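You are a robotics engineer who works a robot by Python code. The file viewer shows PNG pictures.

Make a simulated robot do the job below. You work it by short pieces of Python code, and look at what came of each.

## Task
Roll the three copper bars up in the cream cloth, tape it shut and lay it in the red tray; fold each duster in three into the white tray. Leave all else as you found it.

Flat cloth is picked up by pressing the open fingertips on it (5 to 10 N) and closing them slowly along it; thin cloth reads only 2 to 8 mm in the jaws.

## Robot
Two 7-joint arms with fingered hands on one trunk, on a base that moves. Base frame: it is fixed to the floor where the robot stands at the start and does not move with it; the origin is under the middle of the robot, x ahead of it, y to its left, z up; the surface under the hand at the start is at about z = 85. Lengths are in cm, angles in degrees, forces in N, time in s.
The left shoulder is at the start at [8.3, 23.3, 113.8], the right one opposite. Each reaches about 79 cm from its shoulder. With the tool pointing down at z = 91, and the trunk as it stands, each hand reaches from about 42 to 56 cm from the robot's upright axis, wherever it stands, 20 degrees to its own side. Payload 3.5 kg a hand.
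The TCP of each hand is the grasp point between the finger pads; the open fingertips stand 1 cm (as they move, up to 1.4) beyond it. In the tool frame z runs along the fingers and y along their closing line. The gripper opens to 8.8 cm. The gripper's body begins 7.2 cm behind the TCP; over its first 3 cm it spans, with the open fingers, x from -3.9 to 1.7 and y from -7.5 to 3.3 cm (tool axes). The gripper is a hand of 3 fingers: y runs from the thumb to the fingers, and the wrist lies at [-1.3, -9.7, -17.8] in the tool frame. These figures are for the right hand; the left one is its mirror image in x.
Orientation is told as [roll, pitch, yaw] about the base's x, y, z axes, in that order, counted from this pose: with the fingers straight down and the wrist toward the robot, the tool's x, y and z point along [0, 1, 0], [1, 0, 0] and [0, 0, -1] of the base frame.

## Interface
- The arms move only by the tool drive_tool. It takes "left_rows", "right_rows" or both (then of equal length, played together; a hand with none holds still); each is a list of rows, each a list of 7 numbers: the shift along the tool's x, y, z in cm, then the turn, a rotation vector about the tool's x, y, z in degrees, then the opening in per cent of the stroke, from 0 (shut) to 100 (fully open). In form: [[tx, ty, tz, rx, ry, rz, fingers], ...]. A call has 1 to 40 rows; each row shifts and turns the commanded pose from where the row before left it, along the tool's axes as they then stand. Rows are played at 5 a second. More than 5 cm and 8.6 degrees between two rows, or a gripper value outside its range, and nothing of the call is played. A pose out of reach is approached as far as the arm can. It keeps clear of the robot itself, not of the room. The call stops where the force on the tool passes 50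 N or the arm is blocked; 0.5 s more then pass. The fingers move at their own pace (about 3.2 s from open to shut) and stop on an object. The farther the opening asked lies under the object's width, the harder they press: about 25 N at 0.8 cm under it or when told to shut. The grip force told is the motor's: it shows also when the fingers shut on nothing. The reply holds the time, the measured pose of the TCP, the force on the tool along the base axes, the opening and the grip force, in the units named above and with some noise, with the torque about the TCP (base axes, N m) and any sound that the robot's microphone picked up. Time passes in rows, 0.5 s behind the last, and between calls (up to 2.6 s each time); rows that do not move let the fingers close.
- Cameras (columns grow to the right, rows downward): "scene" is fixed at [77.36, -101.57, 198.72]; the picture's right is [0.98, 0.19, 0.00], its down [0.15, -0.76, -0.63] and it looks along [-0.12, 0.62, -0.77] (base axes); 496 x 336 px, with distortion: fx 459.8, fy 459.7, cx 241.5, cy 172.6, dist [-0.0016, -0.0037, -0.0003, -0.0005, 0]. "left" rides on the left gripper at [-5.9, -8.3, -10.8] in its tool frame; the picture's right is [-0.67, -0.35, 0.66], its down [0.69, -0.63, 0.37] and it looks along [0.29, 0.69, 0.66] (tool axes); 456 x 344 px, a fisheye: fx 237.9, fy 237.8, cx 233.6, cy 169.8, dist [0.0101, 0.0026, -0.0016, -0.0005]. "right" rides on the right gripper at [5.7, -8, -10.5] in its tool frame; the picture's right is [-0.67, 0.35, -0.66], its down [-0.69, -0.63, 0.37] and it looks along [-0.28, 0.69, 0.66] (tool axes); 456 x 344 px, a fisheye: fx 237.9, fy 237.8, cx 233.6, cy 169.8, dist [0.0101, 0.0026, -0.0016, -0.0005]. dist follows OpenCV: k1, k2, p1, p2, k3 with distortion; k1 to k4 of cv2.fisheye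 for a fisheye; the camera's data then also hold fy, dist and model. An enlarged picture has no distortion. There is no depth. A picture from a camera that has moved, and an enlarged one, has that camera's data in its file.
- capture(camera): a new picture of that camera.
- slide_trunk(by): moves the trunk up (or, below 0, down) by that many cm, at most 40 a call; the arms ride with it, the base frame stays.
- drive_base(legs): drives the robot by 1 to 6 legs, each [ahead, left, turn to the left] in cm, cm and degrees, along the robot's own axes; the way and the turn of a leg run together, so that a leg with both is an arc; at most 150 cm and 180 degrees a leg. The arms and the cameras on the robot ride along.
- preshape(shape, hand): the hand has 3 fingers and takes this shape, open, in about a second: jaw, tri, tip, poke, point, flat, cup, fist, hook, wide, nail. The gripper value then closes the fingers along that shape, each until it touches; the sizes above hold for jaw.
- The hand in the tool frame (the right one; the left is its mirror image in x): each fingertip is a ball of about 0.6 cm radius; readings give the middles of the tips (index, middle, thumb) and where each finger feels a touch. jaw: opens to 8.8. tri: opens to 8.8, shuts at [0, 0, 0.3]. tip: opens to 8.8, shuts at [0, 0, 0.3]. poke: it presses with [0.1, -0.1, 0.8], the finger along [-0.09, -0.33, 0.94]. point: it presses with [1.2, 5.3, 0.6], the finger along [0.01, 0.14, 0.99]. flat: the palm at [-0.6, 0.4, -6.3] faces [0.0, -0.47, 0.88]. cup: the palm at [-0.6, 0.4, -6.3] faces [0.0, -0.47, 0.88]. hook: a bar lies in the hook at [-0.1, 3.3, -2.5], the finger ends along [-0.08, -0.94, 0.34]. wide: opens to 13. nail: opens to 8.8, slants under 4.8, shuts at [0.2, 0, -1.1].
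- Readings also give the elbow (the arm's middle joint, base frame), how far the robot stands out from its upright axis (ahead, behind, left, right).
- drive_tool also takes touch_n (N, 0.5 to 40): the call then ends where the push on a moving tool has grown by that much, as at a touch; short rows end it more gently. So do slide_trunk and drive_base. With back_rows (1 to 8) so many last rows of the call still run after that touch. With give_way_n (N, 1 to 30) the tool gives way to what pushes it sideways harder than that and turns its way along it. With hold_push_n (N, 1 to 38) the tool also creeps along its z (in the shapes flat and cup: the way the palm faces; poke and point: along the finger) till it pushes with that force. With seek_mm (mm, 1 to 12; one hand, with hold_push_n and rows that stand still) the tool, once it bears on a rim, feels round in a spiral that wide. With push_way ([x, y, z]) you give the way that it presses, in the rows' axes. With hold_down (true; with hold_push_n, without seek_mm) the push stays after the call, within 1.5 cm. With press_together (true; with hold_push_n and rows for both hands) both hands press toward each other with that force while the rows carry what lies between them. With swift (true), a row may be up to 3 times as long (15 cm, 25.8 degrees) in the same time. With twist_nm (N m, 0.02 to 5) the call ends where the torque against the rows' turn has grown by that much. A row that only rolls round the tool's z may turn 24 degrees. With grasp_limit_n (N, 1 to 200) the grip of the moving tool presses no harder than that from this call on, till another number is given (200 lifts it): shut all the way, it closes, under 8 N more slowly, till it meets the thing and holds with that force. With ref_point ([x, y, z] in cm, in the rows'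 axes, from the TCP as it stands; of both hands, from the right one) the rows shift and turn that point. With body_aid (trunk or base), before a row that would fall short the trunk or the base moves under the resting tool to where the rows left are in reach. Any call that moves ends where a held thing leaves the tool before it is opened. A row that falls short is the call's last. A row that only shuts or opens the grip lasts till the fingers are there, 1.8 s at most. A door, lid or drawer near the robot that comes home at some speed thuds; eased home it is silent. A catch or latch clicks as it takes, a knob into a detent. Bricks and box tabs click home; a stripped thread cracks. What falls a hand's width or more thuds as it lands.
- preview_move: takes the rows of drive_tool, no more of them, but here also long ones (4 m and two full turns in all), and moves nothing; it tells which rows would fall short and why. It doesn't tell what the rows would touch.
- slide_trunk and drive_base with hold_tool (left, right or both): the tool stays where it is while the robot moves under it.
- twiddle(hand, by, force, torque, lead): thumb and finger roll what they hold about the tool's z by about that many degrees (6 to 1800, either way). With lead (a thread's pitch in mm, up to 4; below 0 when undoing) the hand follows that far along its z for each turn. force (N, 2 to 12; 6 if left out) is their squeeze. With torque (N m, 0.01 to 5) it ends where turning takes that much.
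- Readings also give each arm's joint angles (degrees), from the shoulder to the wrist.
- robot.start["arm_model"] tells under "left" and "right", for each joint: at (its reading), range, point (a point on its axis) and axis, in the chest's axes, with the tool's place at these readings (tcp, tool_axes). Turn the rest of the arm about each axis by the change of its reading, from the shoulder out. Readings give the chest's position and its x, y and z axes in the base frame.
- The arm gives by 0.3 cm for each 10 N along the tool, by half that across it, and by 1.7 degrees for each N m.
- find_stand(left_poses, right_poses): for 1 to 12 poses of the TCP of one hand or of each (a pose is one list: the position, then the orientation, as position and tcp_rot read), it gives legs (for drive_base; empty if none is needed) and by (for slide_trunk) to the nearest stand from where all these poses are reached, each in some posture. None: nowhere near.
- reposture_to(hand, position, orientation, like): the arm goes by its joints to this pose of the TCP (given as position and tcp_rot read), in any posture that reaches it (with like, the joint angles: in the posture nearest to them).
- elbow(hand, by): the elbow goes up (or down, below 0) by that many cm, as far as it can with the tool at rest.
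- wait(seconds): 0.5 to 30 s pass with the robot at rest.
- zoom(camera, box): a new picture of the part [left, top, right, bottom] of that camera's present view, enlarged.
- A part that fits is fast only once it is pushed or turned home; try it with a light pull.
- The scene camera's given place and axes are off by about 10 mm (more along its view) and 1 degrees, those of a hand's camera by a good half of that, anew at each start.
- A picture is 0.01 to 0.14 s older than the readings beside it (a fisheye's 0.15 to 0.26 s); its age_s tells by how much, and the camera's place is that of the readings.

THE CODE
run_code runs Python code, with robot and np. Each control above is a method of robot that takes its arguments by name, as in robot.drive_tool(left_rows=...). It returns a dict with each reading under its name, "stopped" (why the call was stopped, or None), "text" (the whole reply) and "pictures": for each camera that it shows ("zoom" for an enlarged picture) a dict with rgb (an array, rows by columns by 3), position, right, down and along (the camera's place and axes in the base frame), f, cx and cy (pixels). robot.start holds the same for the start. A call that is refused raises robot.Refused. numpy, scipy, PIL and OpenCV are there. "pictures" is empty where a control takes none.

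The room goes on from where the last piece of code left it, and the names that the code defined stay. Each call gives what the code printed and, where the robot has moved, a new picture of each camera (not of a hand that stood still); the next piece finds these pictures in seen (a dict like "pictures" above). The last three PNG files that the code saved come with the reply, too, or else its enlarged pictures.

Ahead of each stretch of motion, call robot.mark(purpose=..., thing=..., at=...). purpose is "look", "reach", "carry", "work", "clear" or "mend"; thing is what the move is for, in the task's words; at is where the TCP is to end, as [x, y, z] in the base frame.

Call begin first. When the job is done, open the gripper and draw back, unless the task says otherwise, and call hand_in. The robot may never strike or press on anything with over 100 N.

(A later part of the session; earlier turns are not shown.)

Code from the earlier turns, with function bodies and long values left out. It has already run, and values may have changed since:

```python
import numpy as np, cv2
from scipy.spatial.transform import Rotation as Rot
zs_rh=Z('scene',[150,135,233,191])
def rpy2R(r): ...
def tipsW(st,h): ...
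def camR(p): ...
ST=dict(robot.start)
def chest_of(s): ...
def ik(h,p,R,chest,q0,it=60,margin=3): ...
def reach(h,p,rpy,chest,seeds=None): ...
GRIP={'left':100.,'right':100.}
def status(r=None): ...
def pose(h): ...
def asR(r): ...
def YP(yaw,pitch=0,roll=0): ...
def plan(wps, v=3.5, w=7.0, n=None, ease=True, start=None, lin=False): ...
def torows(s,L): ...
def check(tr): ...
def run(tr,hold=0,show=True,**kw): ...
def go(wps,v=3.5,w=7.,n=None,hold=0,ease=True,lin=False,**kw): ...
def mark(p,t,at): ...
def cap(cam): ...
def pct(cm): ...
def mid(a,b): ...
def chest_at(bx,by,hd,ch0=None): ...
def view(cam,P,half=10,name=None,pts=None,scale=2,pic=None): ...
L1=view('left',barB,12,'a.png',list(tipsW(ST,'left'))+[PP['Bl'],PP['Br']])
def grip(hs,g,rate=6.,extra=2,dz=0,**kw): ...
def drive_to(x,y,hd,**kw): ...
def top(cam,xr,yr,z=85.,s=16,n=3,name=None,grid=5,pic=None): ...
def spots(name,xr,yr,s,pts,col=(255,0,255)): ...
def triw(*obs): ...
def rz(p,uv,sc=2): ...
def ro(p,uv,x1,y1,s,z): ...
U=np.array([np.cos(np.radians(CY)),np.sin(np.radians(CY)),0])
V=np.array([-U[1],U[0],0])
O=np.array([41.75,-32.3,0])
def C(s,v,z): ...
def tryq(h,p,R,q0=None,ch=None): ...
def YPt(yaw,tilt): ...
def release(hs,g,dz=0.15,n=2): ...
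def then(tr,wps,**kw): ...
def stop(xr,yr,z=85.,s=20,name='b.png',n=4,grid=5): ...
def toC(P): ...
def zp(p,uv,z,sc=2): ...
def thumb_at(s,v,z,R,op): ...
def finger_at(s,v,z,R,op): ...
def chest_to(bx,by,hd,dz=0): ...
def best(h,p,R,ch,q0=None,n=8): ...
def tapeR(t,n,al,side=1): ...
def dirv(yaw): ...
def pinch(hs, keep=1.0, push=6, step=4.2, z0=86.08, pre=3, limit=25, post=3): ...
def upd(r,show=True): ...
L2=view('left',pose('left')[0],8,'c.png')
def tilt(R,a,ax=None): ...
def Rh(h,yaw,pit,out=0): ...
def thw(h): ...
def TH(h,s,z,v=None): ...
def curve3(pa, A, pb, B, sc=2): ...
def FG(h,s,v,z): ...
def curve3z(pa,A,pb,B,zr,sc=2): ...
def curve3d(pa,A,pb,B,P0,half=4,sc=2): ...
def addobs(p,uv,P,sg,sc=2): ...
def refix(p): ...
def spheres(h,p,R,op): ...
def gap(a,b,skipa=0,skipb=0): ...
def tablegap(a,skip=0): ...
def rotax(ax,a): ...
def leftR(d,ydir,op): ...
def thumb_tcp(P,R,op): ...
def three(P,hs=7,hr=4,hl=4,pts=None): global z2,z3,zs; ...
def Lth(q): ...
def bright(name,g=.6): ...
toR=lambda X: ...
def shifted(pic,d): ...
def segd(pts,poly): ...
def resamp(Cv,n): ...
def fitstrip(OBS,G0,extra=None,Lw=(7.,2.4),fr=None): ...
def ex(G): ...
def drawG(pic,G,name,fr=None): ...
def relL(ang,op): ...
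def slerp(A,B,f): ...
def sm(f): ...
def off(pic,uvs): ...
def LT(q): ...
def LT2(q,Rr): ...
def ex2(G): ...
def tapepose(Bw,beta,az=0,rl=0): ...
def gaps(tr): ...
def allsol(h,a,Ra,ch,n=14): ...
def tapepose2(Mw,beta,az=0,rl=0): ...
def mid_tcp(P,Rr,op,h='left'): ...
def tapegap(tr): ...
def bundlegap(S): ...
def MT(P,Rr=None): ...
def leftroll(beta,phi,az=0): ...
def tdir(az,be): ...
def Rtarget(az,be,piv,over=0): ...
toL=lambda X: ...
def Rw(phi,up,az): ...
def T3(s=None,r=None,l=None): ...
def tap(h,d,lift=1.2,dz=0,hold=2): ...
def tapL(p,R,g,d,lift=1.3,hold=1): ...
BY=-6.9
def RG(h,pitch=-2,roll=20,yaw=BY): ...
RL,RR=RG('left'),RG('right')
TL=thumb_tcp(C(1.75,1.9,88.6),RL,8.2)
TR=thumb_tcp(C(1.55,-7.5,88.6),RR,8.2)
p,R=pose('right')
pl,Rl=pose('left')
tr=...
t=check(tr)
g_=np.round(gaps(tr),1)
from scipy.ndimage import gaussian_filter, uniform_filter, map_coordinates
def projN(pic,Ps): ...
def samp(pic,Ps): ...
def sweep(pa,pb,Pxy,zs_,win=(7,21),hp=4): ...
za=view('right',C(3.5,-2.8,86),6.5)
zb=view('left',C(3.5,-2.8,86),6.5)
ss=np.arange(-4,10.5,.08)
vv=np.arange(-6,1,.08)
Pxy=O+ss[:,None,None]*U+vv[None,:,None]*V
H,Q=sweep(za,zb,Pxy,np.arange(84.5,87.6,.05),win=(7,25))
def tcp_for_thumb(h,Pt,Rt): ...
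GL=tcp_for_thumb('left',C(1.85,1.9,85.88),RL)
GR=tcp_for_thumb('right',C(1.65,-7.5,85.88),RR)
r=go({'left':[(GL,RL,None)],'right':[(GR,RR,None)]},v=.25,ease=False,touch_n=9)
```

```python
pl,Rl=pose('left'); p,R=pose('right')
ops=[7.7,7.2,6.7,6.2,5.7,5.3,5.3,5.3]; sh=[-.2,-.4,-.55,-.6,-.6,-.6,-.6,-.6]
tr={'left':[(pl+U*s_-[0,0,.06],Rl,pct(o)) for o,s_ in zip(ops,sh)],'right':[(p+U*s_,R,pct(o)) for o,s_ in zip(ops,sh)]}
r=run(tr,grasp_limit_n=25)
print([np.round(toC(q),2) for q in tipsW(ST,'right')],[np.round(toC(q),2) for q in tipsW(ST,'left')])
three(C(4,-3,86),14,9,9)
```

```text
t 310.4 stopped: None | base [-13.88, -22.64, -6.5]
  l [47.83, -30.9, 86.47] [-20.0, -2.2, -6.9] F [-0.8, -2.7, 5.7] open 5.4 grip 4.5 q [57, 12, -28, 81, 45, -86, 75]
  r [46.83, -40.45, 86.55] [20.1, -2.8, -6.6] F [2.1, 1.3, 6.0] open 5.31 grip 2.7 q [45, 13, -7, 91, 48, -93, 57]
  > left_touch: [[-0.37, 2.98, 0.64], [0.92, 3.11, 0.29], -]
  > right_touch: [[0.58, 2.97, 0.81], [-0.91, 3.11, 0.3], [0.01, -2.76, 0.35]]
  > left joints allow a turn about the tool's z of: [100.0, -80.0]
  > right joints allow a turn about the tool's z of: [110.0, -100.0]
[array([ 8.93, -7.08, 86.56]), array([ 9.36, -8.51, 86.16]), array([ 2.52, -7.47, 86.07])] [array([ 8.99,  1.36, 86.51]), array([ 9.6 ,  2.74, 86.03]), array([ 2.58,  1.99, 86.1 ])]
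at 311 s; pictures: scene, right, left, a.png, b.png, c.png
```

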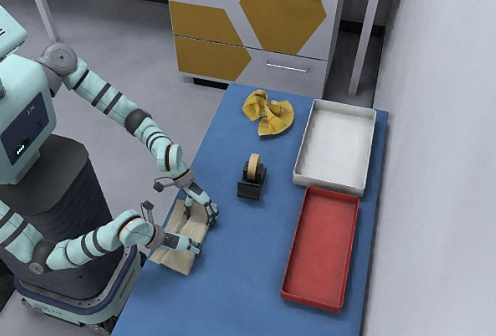

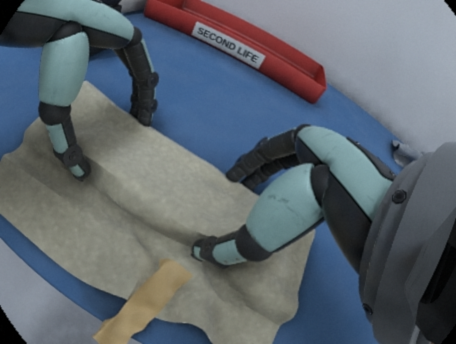

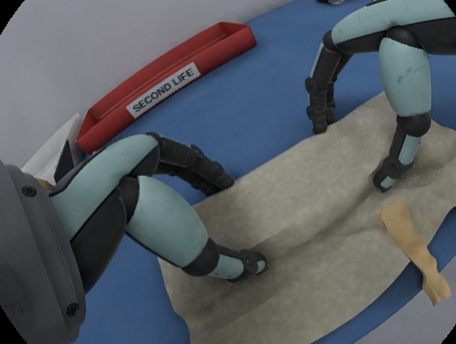

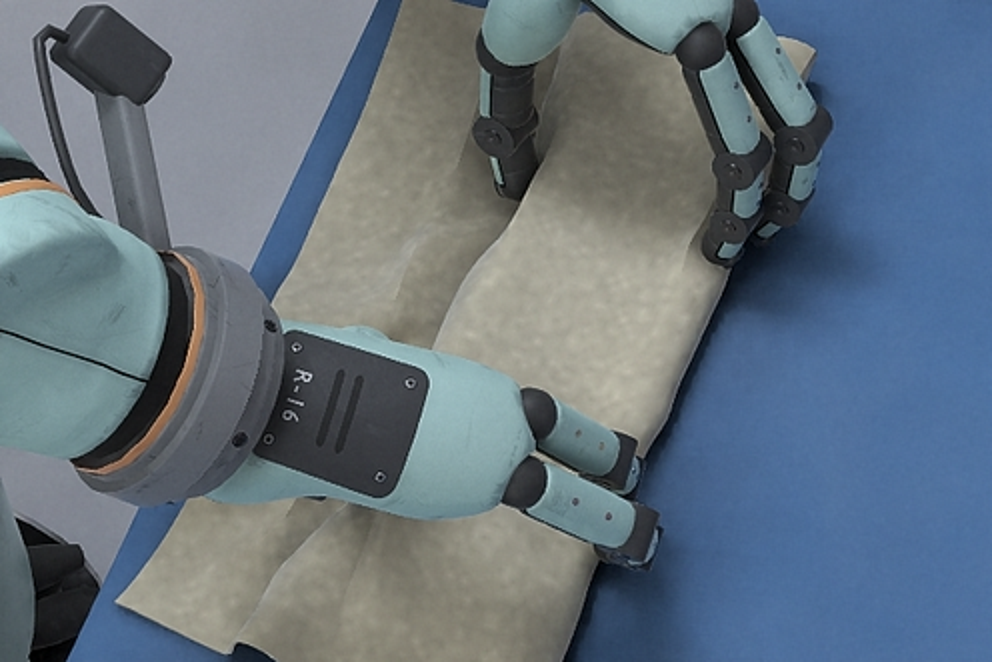

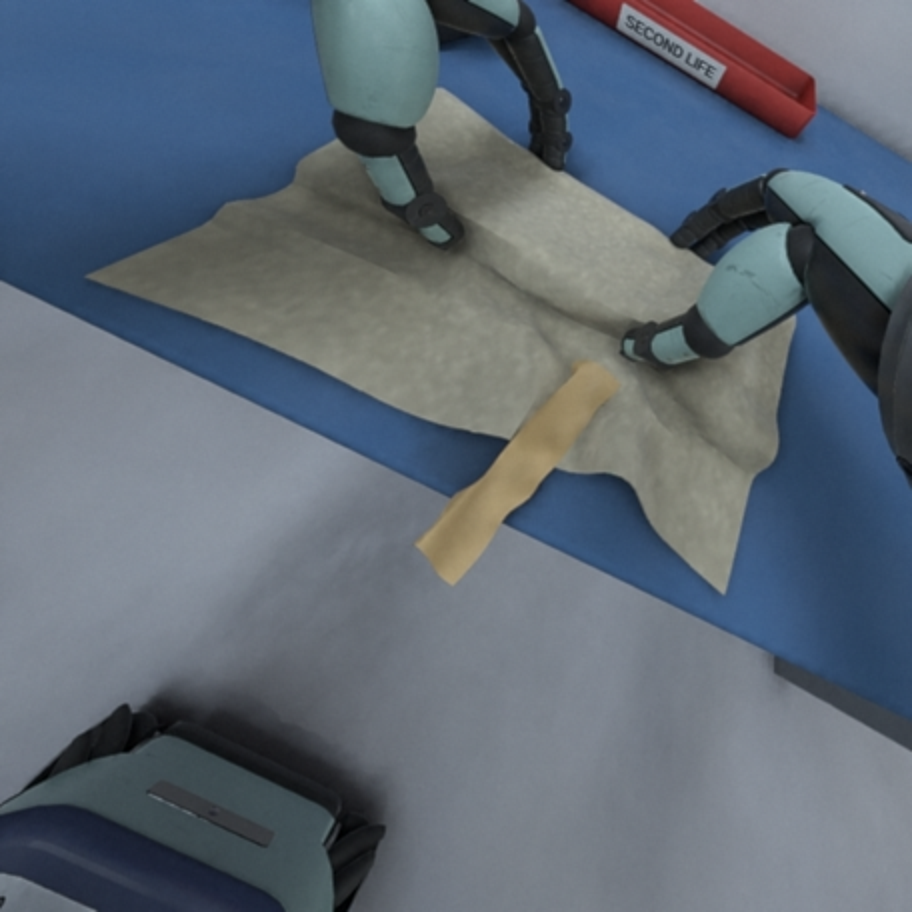

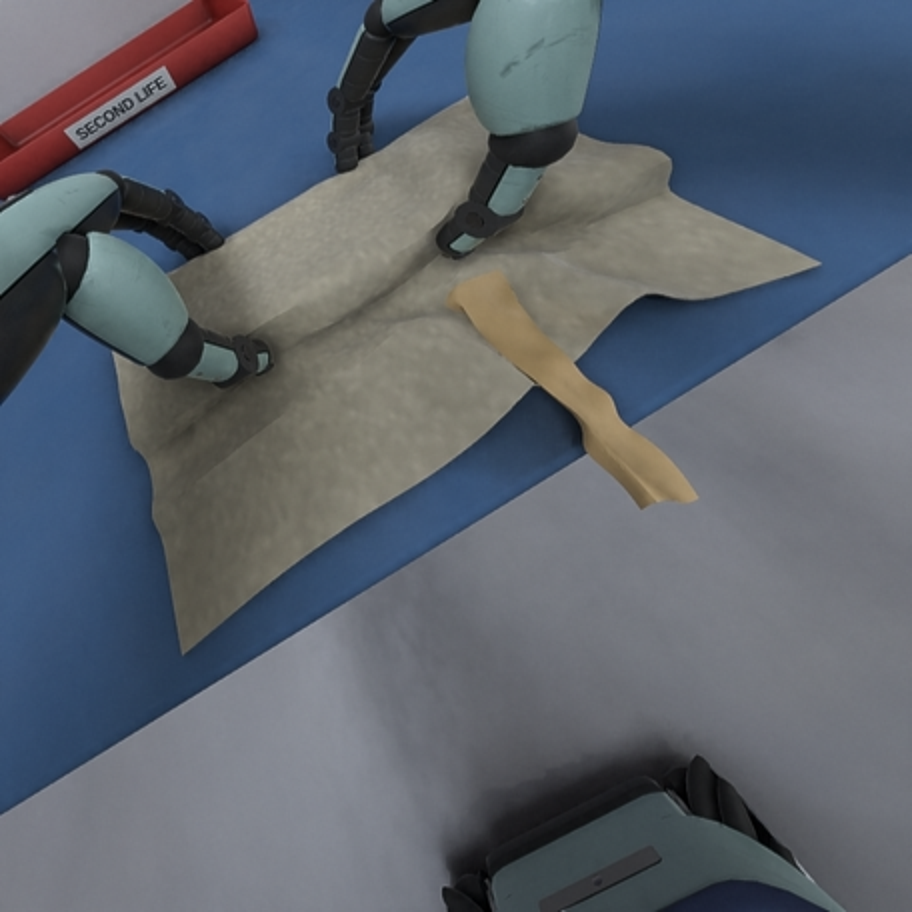

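```python
pl,Rl=pose('left'); p,R=pose('right')
ops=[4.9,4.5,4.3,4.3,4.3]
tr={'left':[(pl,Rl,pct(o)) for o in ops],'right':[(p,R,pct(o)) for o in ops]}
r=run(tr,grasp_limit_n=25)
print([np.round(toC(q),2) for q in tipsW(ST,'right')],[np.round(toC(q),2) for q in tipsW(ST,'left')])
three(C(6,-3,86),11,7,7)
```

```text
t 314.3 stopped: None | base [-13.88, -22.64, -6.5]
  l [47.85, -30.89, 86.56] [-20.0, -2.1, -6.8] F [0.9, -1.2, 7.2] open 4.8 grip 12.2 q [57, 12, -28, 81, 45, -86, 75]
  r [46.82, -40.46, 86.55] [20.1, -2.8, -6.5] F [0.4, 1.4, 5.0] open 4.79 grip 13.5 q [45, 13, -7, 91, 49, -93, 57]
  > left_touch: [[-0.76, 2.96, 0.88], [0.88, 3.19, 0.31], [-0.09, -2.72, 0.32]]
  > right_touch: [[0.6, 2.81, 0.9], [-0.96, 2.98, 0.26], [-0.29, -2.7, 0.32]]
  > left joints allow a turn about the tool's z of: [100.0, -80.0]
  > right joints allow a turn about the tool's z of: [110.0, -100.0]
[array([ 8.74, -7.09, 86.6 ]), array([ 9.26, -8.36, 85.97]), array([ 2.54, -7.57, 86.24])] [array([ 8.8 ,  1.47, 86.38]), array([ 9.42,  2.61, 86.07]), array([ 2.71,  1.83, 86.19])]
at 315 s; pictures: scene, right, left, a.png, b.png, c.png
```

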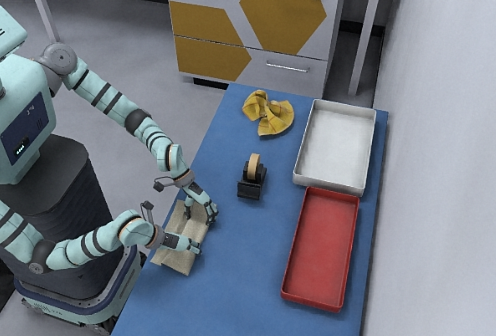

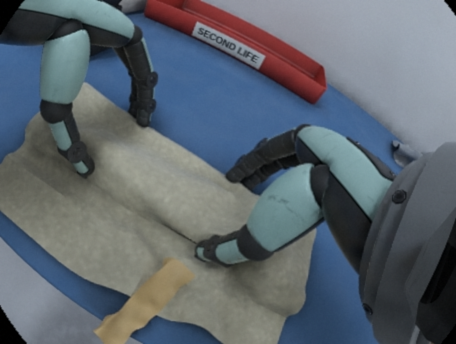

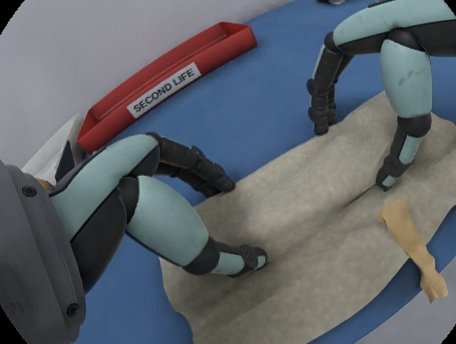

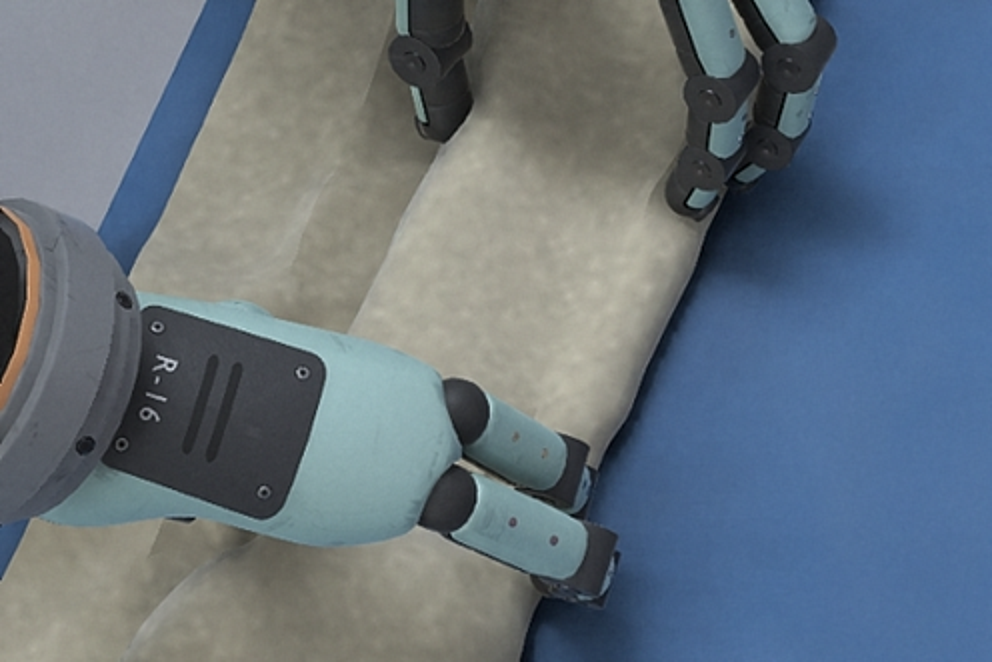

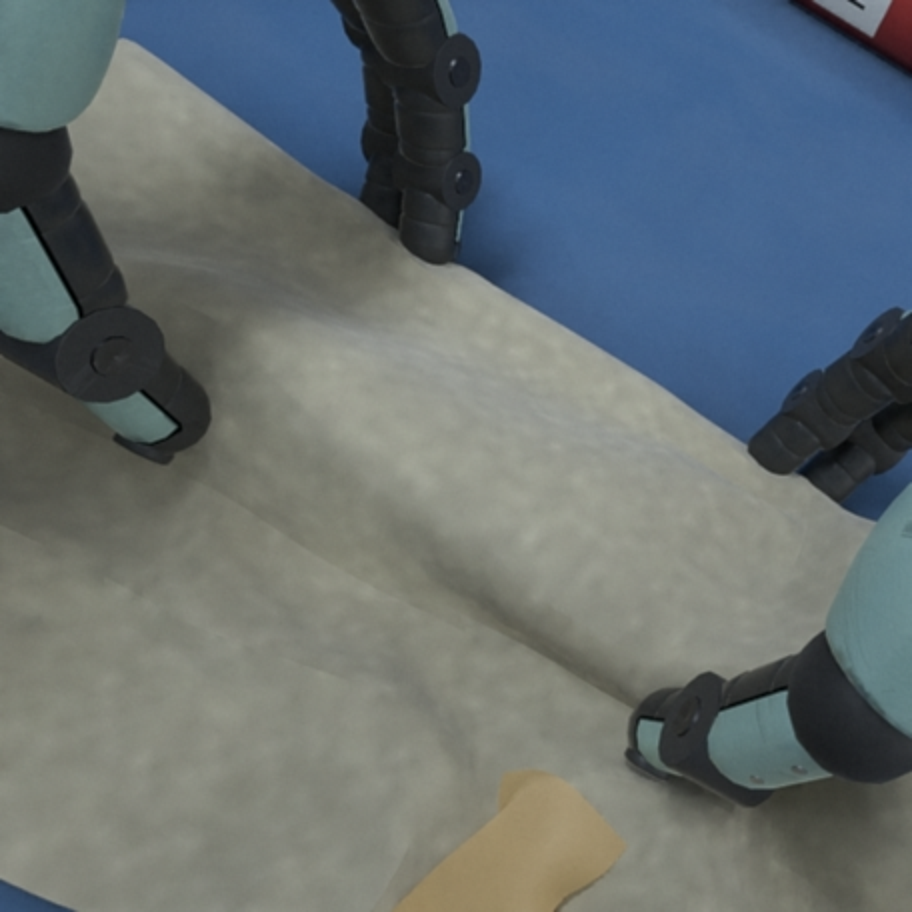

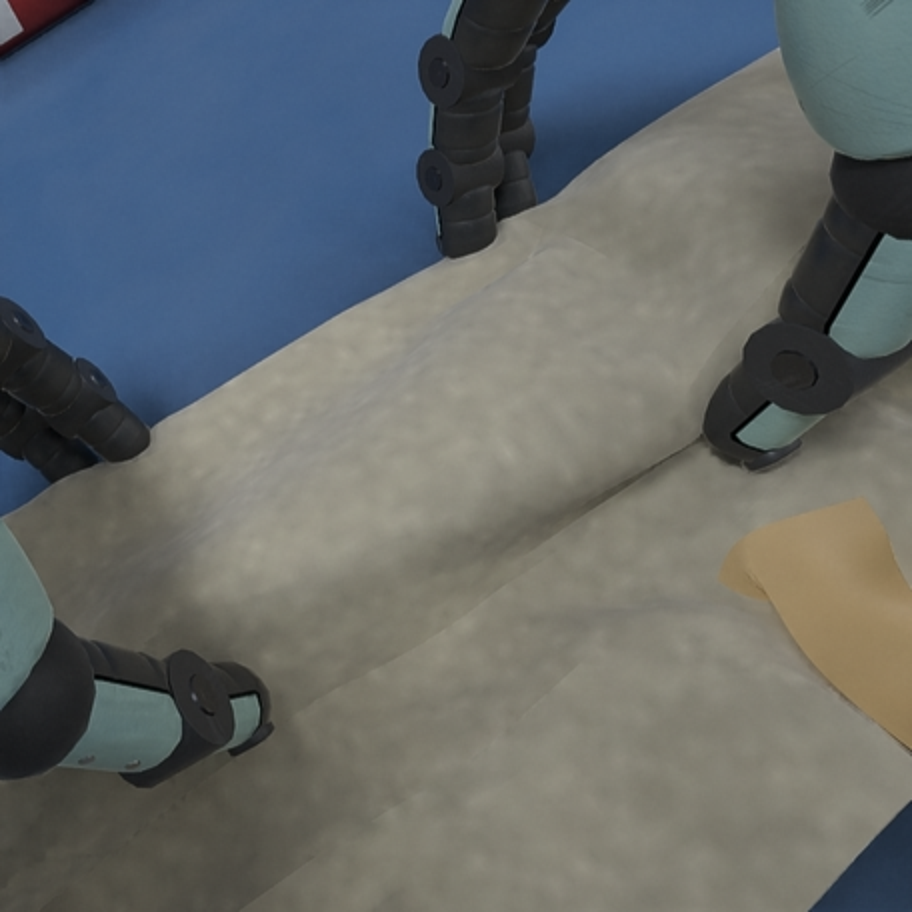

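```python
za=view('right',C(5.5,-2.8,86.5),5); zb=view('left',C(5.5,-2.8,86.5),5)
ss=np.arange(0,10.5,.06); vv=np.arange(-6,1,.06)
Pxy=O+ss[:,None,None]*U+vv[None,:,None]*V
H,Q=sweep(za,zb,Pxy,np.arange(84.8,88.6,.05),win=(9,41))
for v0 in (-4.3,-2.8,-1.3):
    j=np.argmin(abs(vv-v0)); print(v0,[(round(float(ss[i]),1),round(float(H[i,j]),2),round(float(Q[i,j]),1)) for i in range(10,len(ss),8)])
view('scene',C(5.5,-14,86),6,'a.png'); view('scene',C(5.5,9,86),6,'b.png')
print(ST['text'] if 'text' in ST else '')
```

```text
-4.3 [(0.6, 85.85, 0.9), (1.1, 88.25, 0.7), (1.6, 85.35, 0.9), (2.0, 85.15, 1.0), (2.5, 85.2, 1.0), (3.0, 85.5, 1.0), (3.5, 84.8, 1.0), (4.0, 87.1, 0.9), (4.4, 87.2, 1.0), (4.9, 87.25, 0.9), (5.4, 87.2, 0.8), (5.9, 87.0, 0.7), (6.4, 88.45, 0.9), (6.8, 87.95, 0.9), (7.3, 88.35, 0.9), (7.8, 87.85, 1.0), (8.3, 87.35, 1.0), (8.8, 86.85, 1.0), (9.2, 86.4, 1.0), (9.7, 85.9, 1.0), (10.2, 85.4, 1.0)]
-2.8 [(0.6, 85.85, 0.9), (1.1, 85.75, 0.8), (1.6, 88.15, 0.9), (2.0, 85.15, 1.0), (2.5, 85.2, 1.0), (3.0, 86.05, 1.0), (3.5, 87.1, 1.0), (4.0, 87.2, 1.0), (4.4, 87.25, 1.0), (4.9, 87.2, 0.9), (5.4, 87.1, 0.9), (5.9, 86.85, 0.7), (6.4, 88.5, 0.9), (6.8, 86.35, 0.9), (7.3, 88.4, 1.0), (7.8, 87.9, 1.0), (8.3, 87.4, 1.0), (8.8, 86.9, 1.0), (9.2, 86.4, 1.0), (9.7, 85.9, 1.0), (10.2, 85.4, 1.0)]
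-1.3 [(0.6, 85.7, 0.9), (1.1, 85.55, 0.9), (1.6, 85.25, 0.9), (2.0, 85.1, 1.0), (2.5, 85.1, 1.0), (3.0, 86.05, 0.9), (3.5, 87.1, 1.0), (4.0, 87.25, 1.0), (4.4, 87.3, 1.0), (4.9, 87.2, 0.9), (5.4, 87.0, 0.8), (5.9, 86.75, 0.8), (6.4, 86.5, 0.8), (6.8, 86.3, 0.9), (7.3, 87.55, 0.9), (7.8, 87.05, 0.9), (8.3, 86.55, 1.0), (8.8, 86.1, 1.0), (9.2, 86.35, 1.0), (9.7, 85.9, 1.0), (10.2, 85.35, 1.0)]
time: 314.3
left_position: [47.85, -30.89, 86.56]
left_tcp_rot: [-20.0, -2.1, -6.8]
left_ft_force: [0.9, -1.2, 7.2]
left_mean force: [-0.32, -1.2, 6.06]
left_torque: [0.18, -0.01, -0.22]
left_opening: 4.8
left_grip_force: 12.2
left_shape: jaw
left_fingertips: [[-0.36, 2.87, 0.43], [0.84, 3.46, 0.35], [-0.14, -3.23, 0.32]]
left_touch: [[-0.76, 2.96, 0.88], [0.88, 3.19, 0.31], [-0.09, -2.72, 0.32]]
left_joint angles: [56.7, 12.2, -27.8, 81.2, 45.3, -86.2, 75.2]
left_elbow: [20.0, -2.2, 93.5]
right_position: [46.82, -40.46, 86.55]
right_tcp_rot: [20.1, -2.8, -6.5]
right_ft_force: [0.4, 1.4, 5.0]
right_mean force: [1.83, 2.16, 4.84]
right_torque: [-0.06, -0.04, 0.08]
right_opening: 4.79
right_grip_force: 13.5
right_shape: jaw
right_fingertips: [[0.5, 2.88, 0.28], [-0.91, 3.38, 0.46], [-0.05, -3.33, 0.14]]
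right_touch: [[0.6, 2.81, 0.9], [-0.96, 2.98, 0.26], [-0.29, -2.7, 0.32]]
right_joint angles: [45.4, 12.9, -6.8, 90.6, 48.7, -93.1, 57.0]
right_elbow: [10.4, -52.7, 89.7]
left joints allow a turn about the tool's z of: [100.0, -80.0]
right joints allow a turn about the tool's z of: [110.0, -100.0]
trunk travel left (down, up): [-20.3, 25.2]
robot x, y, heading: [-13.88, -22.64, -6.5]
stands out: [68.0, 26.0, 31.0, 33.0]
chest position: [-11.51, -23.11, 112.49]
chest axes: [[0.9796, -0.1088, -0.169], [0.1104, 0.9939, 0.0001], [0.168, -0.0187, 0.9856]]
at 320 s; pictures: a.png, b.png
```

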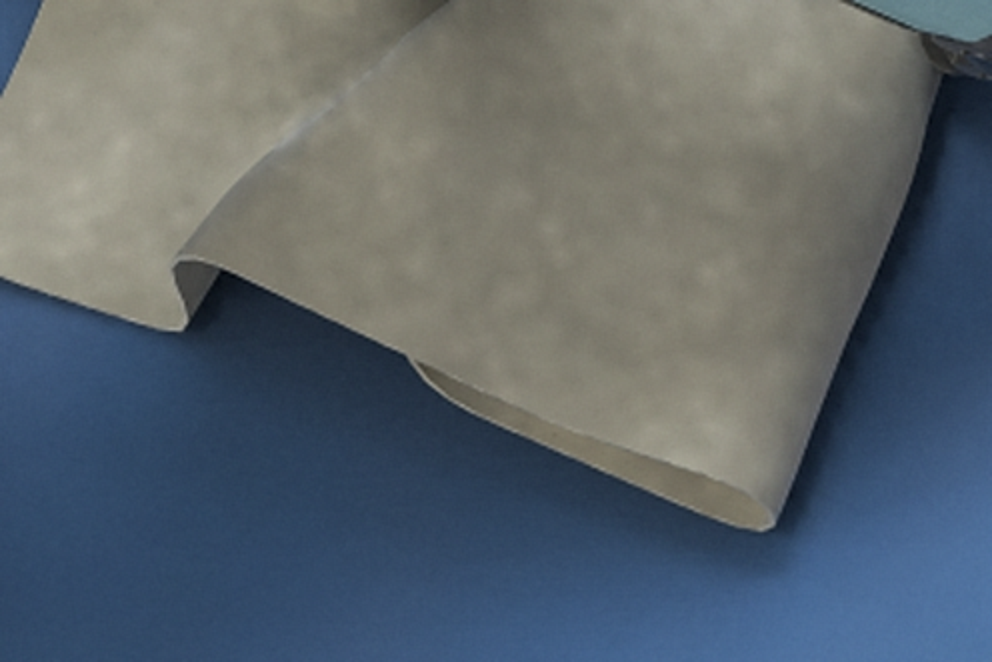

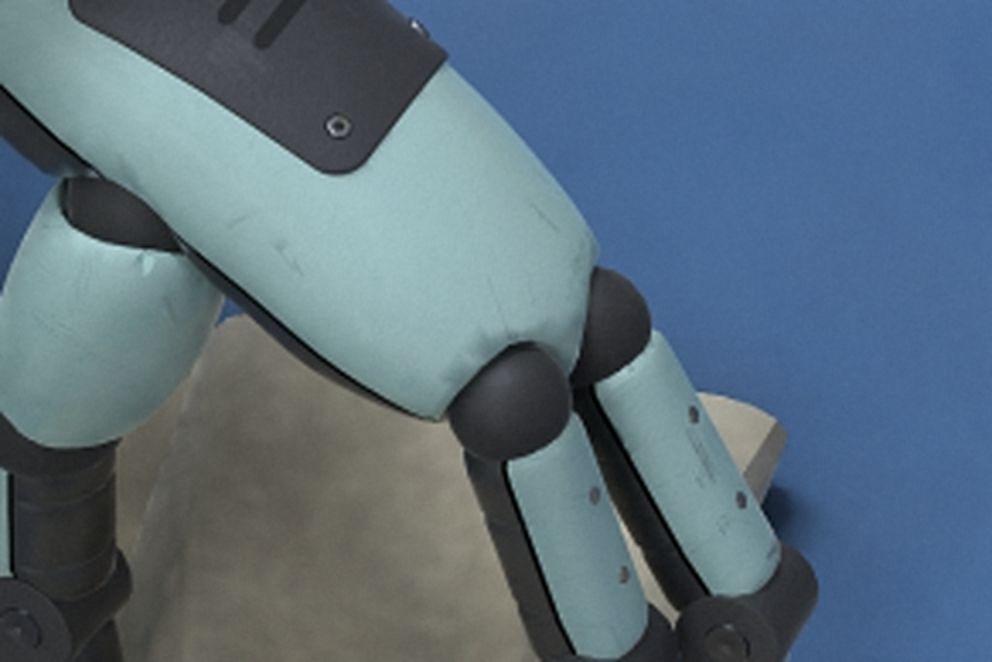

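```python
def rot_about(p,R,Pc,axis,deg):
    Q=Rot.from_rotvec(np.array(axis)*np.radians(deg)).as_matrix(); return Pc+Q@(p-Pc),Q@R
tr={}
for h in ('left','right'):
    p,R=pose(h); Pc=np.array(tipsW(ST,h)[1]); L=[]
    for a,o in ((-1.2,4.3),(-2.4,4.3),(-2.4,3.8),(-2.4,3.8),(-2.4,3.8)):
        q,Q=rot_about(p,R,Pc,V,a); L.append((q,Q,pct(o)))
    tr[h]=L
r=run(tr,grasp_limit_n=22)
print([np.round(toC(q),2) for q in tipsW(ST,'right')],[np.round(toC(q),2) for q in tipsW(ST,'left')])
print(r['left_mean force'],r['right_mean force'])
if min(r['left_opening'],r['right_opening'])>4.3:
    pl,Rl=pose('left'); p,R=pose('right'); d=np.array([0,0,2.6])-1.0*U
    mark('work','cream cloth bundle',pl+d)
    r=go({'left':[(pl+d,Rl,None)],'right':[(p+d,R,None)]},v=.6,hold=2)
    print([np.round(toC(q),2) for q in tipsW(ST,'right')],[np.round(toC(q),2) for q in tipsW(ST,'left')])
    print(r['left_mean force'],r['right_mean force'])
three(C(3,-3,87.5),14,9,9)
```

```text
t 321.7 stopped: None | base [-13.88, -22.64, -6.5]
  l [47.72, -30.88, 86.52] [-20.3, -4.3, -6.9] F [-2.9, 1.0, 11.0] open 4.61 grip 21.9 q [55, 13, -28, 83, 43, -84, 75]
  r [46.68, -40.52, 86.43] [20.2, -4.9, -6.9] F [2.5, 1.5, 5.0] open 4.7 grip 22.3 q [44, 13, -7, 92, 47, -90, 56]
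  > left_touch: [[-0.56, 2.94, 1.02], [1.01, 2.93, 0.37], [-0.14, -2.76, 0.36]]
  > right_touch: [[1.0, 3.01, 0.82], [-0.92, 3.17, 0.32], [-0.25, -2.89, 0.37]]
  > left joints allow a turn about the tool's z of: [100.0, -90.0]
  > right joints allow a turn about the tool's z of: [120.0, -110.0]
[array([ 8.59, -6.99, 86.47]), array([ 9.25, -8.5 , 86.09]), array([ 2.58, -7.71, 85.84])] [array([ 8.58,  1.35, 86.53]), array([ 9.22,  2.8 , 86.11]), array([ 2.59,  1.83, 86.03])]
[-2.57, 0.2, 8.49] [2.51, 1.41, 5.96]
t 323.3 stopped: stopped in row 7 (left hand): the held thing left the tool; the commanded pose is now the measured one | base [-13.88, -22.64, -6.5]
  l [46.86, -30.85, 88.63] [-20.0, -4.6, -6.9] F [-1.3, -1.8, -1.0] open 3.18 grip 0.1 q [56, 12, -27, 88, 45, -90, 78]
  r [45.84, -40.43, 88.66] [20.1, -4.5, -6.8] F [1.7, 0.8, -2.8] open 3.09 grip 0.0 q [45, 13, -6, 96, 50, -97, 60]
  > left joints allow a turn about the tool's z of: [110.0, -80.0]
  > right joints allow a turn about the tool's z of: [90.0, -120.0]
  > stopped in row 7 (left hand): the held thing left the tool; the commanded pose is now the measured one
[array([ 7.21, -7.13, 88.61]), array([ 7.25, -8.54, 88.21]), array([ 2.61, -7.53, 88.31])] [array([ 7.28,  1.4 , 88.7 ]), array([ 7.46,  2.61, 88.22]), array([ 2.7 ,  1.95, 88.25])]
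Traceback (most recent call last):
  File "code167", line 17, in <module>
    print(r['left_mean force'],r['right_mean force'])
          ~^^^^^^^^^^^^^^^^^^^
KeyError: 'left_mean force'
at 323 s; pictures: scene, right, left
```

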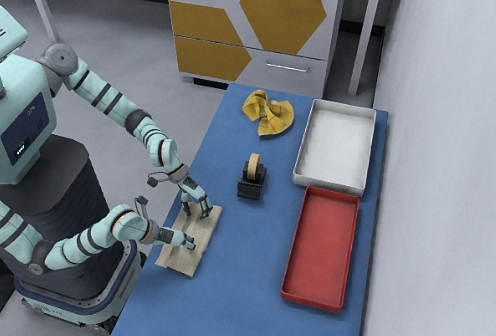

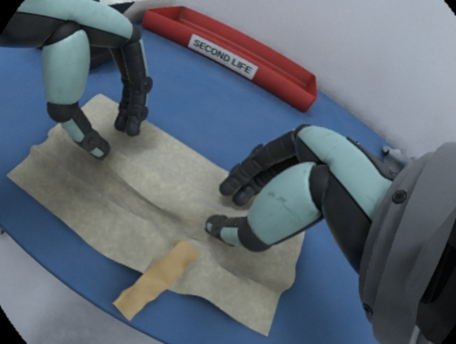

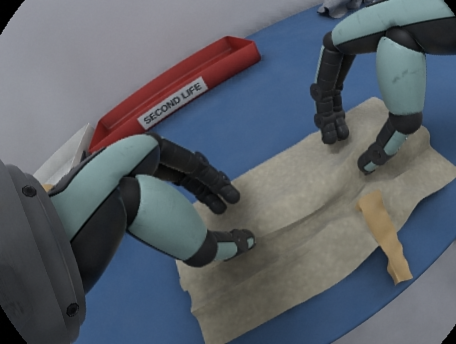

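```python
three(C(3,-3,86),14,9,9)
za=view('right',C(5.5,-2.8,86.),5); zb=view('left',C(5.5,-2.8,86.),5)
ss=np.arange(0,10.5,.06); vv=np.arange(-6,1,.06)
Pxy=O+ss[:,None,None]*U+vv[None,:,None]*V
H,Q=sweep(za,zb,Pxy,np.arange(84.8,87.8,.05),win=(9,41))
for v0 in (-4.3,-2.8,-1.3):
    j=np.argmin(abs(vv-v0)); print(v0,[(round(float(ss[i]),1),round(float(H[i,j]),2),round(float(Q[i,j]),1)) for i in range(10,len(ss),8)])
```

```text
-4.3 [(0.6, 85.8, 0.7), (1.1, 85.8, 0.8), (1.6, 85.85, 0.9), (2.0, 85.8, 0.9), (2.5, 85.75, 0.9), (3.0, 85.35, 0.9), (3.5, 85.2, 1.0), (4.0, 85.15, 1.0), (4.4, 84.8, 1.0), (4.9, 87.15, 0.9), (5.4, 87.1, 1.0), (5.9, 87.0, 0.9), (6.4, 86.9, 0.9), (6.8, 86.85, 0.8), (7.3, 86.75, 0.8), (7.8, 86.6, 0.8), (8.3, 86.6, 0.8), (8.8, 87.55, 0.9), (9.2, 87.75, 0.9), (9.7, 87.45, 1.0), (10.2, 87.0, 1.0)]
-2.8 [(0.6, 85.4, 0.9), (1.1, 85.55, 0.8), (1.6, 85.7, 0.9), (2.0, 85.9, 1.0), (2.5, 85.75, 0.9), (3.0, 85.35, 0.9), (3.5, 85.25, 1.0), (4.0, 85.25, 1.0), (4.4, 86.8, 0.9), (4.9, 87.05, 1.0), (5.4, 87.1, 0.9), (5.9, 86.95, 0.9), (6.4, 86.8, 0.9), (6.8, 86.7, 0.8), (7.3, 86.65, 0.8), (7.8, 86.5, 0.9), (8.3, 86.35, 0.9), (8.8, 87.65, 0.9), (9.2, 87.2, 0.9), (9.7, 87.55, 1.0), (10.2, 87.1, 1.0)]
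-1.3 [(0.6, 85.25, 0.9), (1.1, 85.25, 1.0), (1.6, 85.3, 1.0), (2.0, 85.75, 0.9), (2.5, 85.5, 0.9), (3.0, 87.6, 0.9), (3.5, 85.35, 1.0), (4.0, 85.35, 1.0), (4.4, 86.7, 1.0), (4.9, 87.0, 0.9), (5.4, 87.1, 0.9), (5.9, 86.95, 0.8), (6.4, 86.75, 0.9), (6.8, 86.55, 0.8), (7.3, 86.5, 0.8), (7.8, 86.35, 0.9), (8.3, 86.25, 0.9), (8.8, 87.7, 0.9), (9.2, 87.25, 0.9), (9.7, 87.6, 1.0), (10.2, 87.15, 1.0)]
at 323 s; pictures: a.png, b.png, c.png
```

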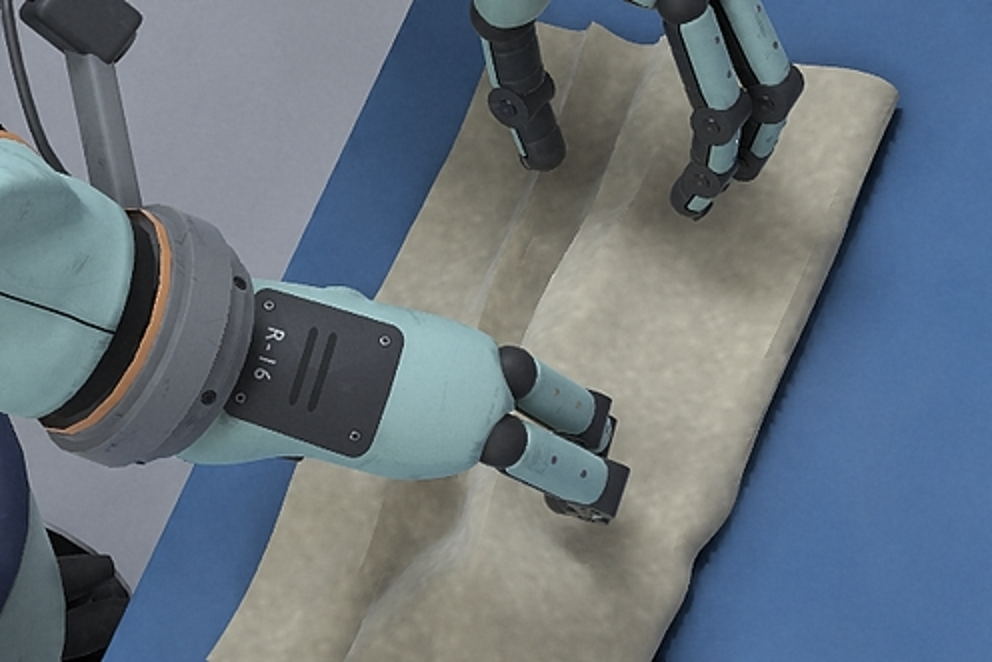

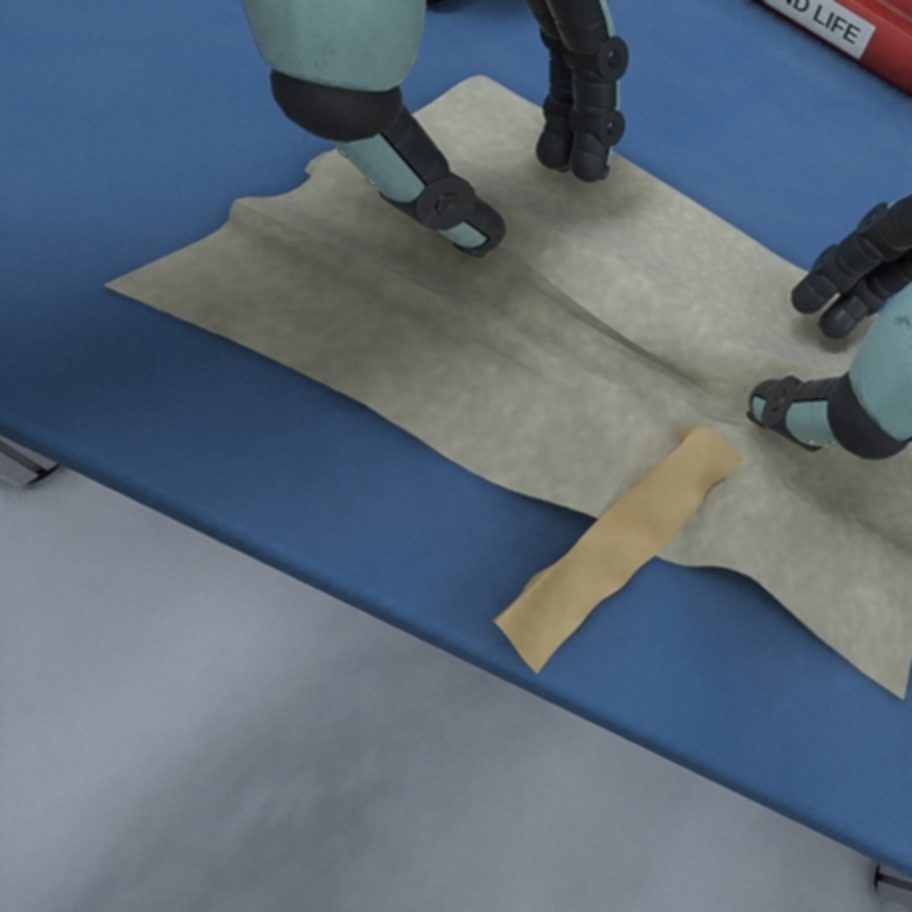

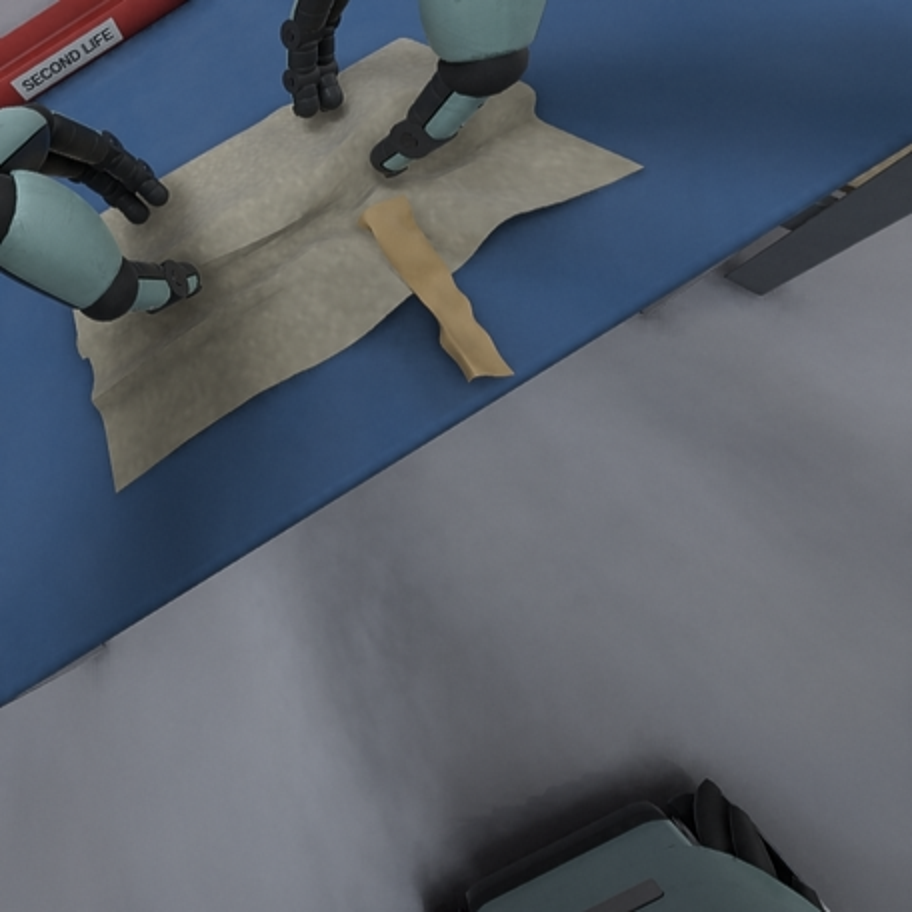

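```python
import os,glob
fs=sorted(glob.glob('*.png'),key=os.path.getmtime); print(os.getcwd(),len(fs),fs[:60])
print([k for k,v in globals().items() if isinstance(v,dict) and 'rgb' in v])
stop((36,62),(-56,-16),85.8,24,'a.png')
```

```text
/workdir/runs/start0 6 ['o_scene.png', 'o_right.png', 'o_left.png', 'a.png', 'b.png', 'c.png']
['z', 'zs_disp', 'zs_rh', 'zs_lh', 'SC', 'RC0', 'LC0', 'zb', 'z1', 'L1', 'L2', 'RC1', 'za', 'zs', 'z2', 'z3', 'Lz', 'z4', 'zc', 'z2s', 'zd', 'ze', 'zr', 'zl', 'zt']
at 323 s; pictures: a.png
```

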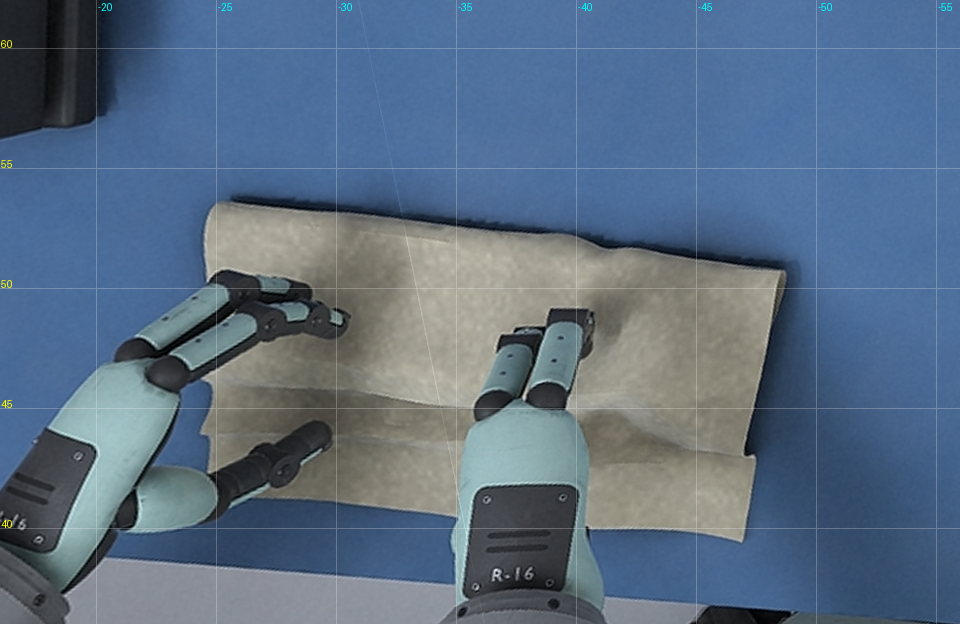

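```python
from PIL import Image, ImageDraw
names=['z','zs_disp','zs_rh','zs_lh','SC','RC0','LC0','z1','L1','L2','RC1','Lz','z4','zc','z2s','zd','ze','zr','zl','zt']
W=Image.new('RGB',(5*300,4*230))
for i,n in enumerate(names):
    im=Image.fromarray(globals()[n]['rgb']).resize((300,230)); ImageDraw.Draw(im).text((3,3),n,fill=(255,0,0)); W.paste(im,((i%5)*300,(i//5)*230))
W.save('a.png')
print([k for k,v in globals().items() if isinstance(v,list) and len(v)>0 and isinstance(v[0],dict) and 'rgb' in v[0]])
```

```text
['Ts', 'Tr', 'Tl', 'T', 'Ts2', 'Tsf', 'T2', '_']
at 323 s; pictures: a.png
```

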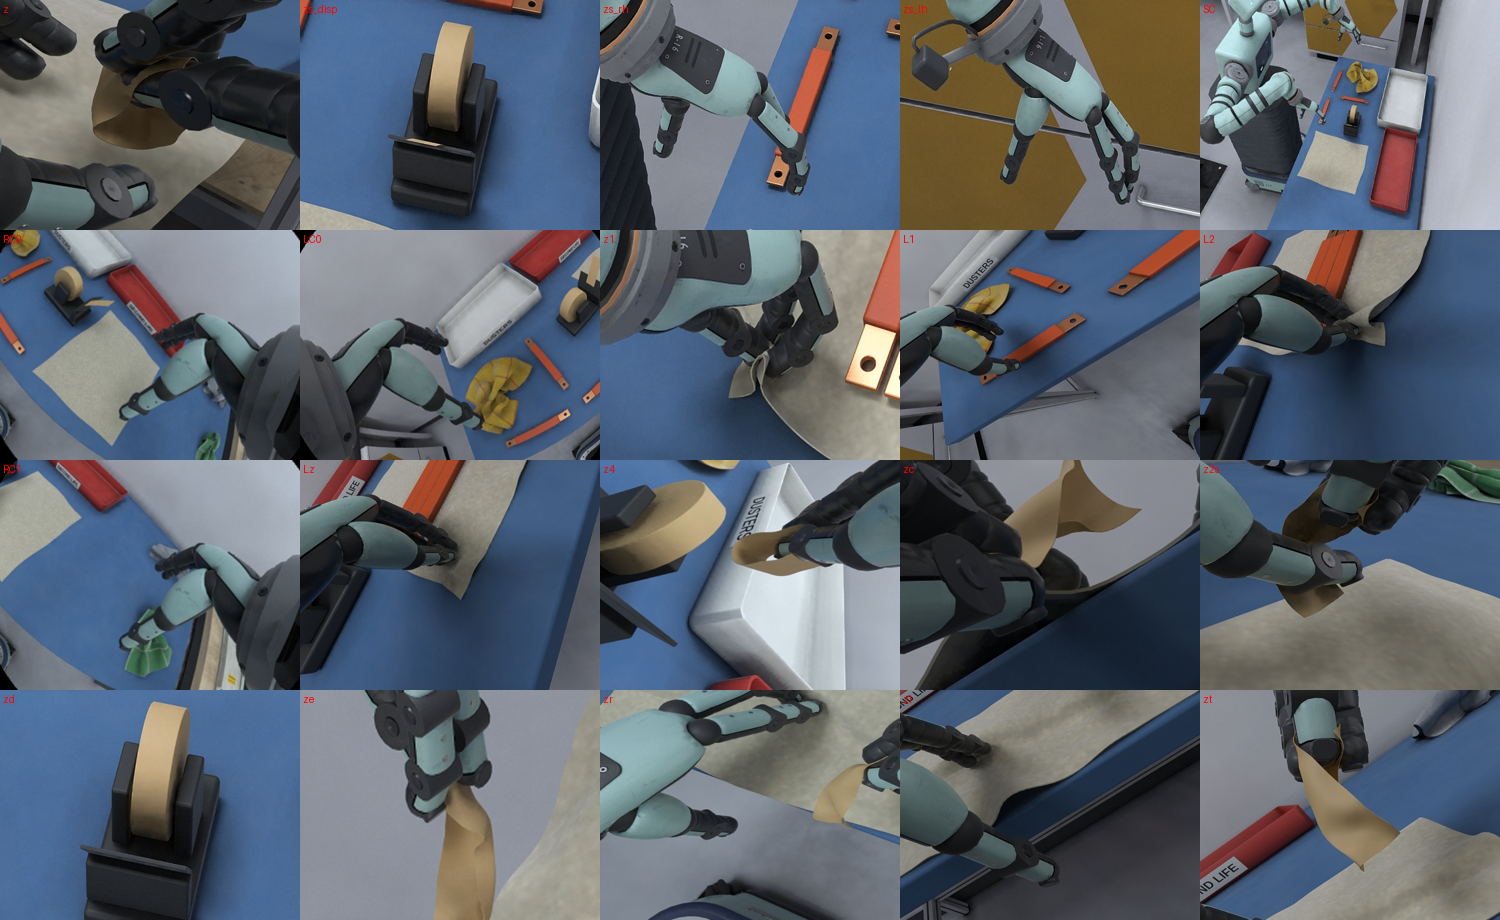

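```python
Image.fromarray(zs_rh['rgb']).resize((992,672),Image.BICUBIC).save('a.png')
Image.fromarray(L1['rgb']).resize((L1['rgb'].shape[1]*2,L1['rgb'].shape[0]*2),Image.BICUBIC).save('b.png')
Image.fromarray(L2['rgb']).resize((L2['rgb'].shape[1]*2,L2['rgb'].shape[0]*2),Image.BICUBIC).save('c.png')
```

```text
at 323 s; pictures: a.png, b.png, c.png
```

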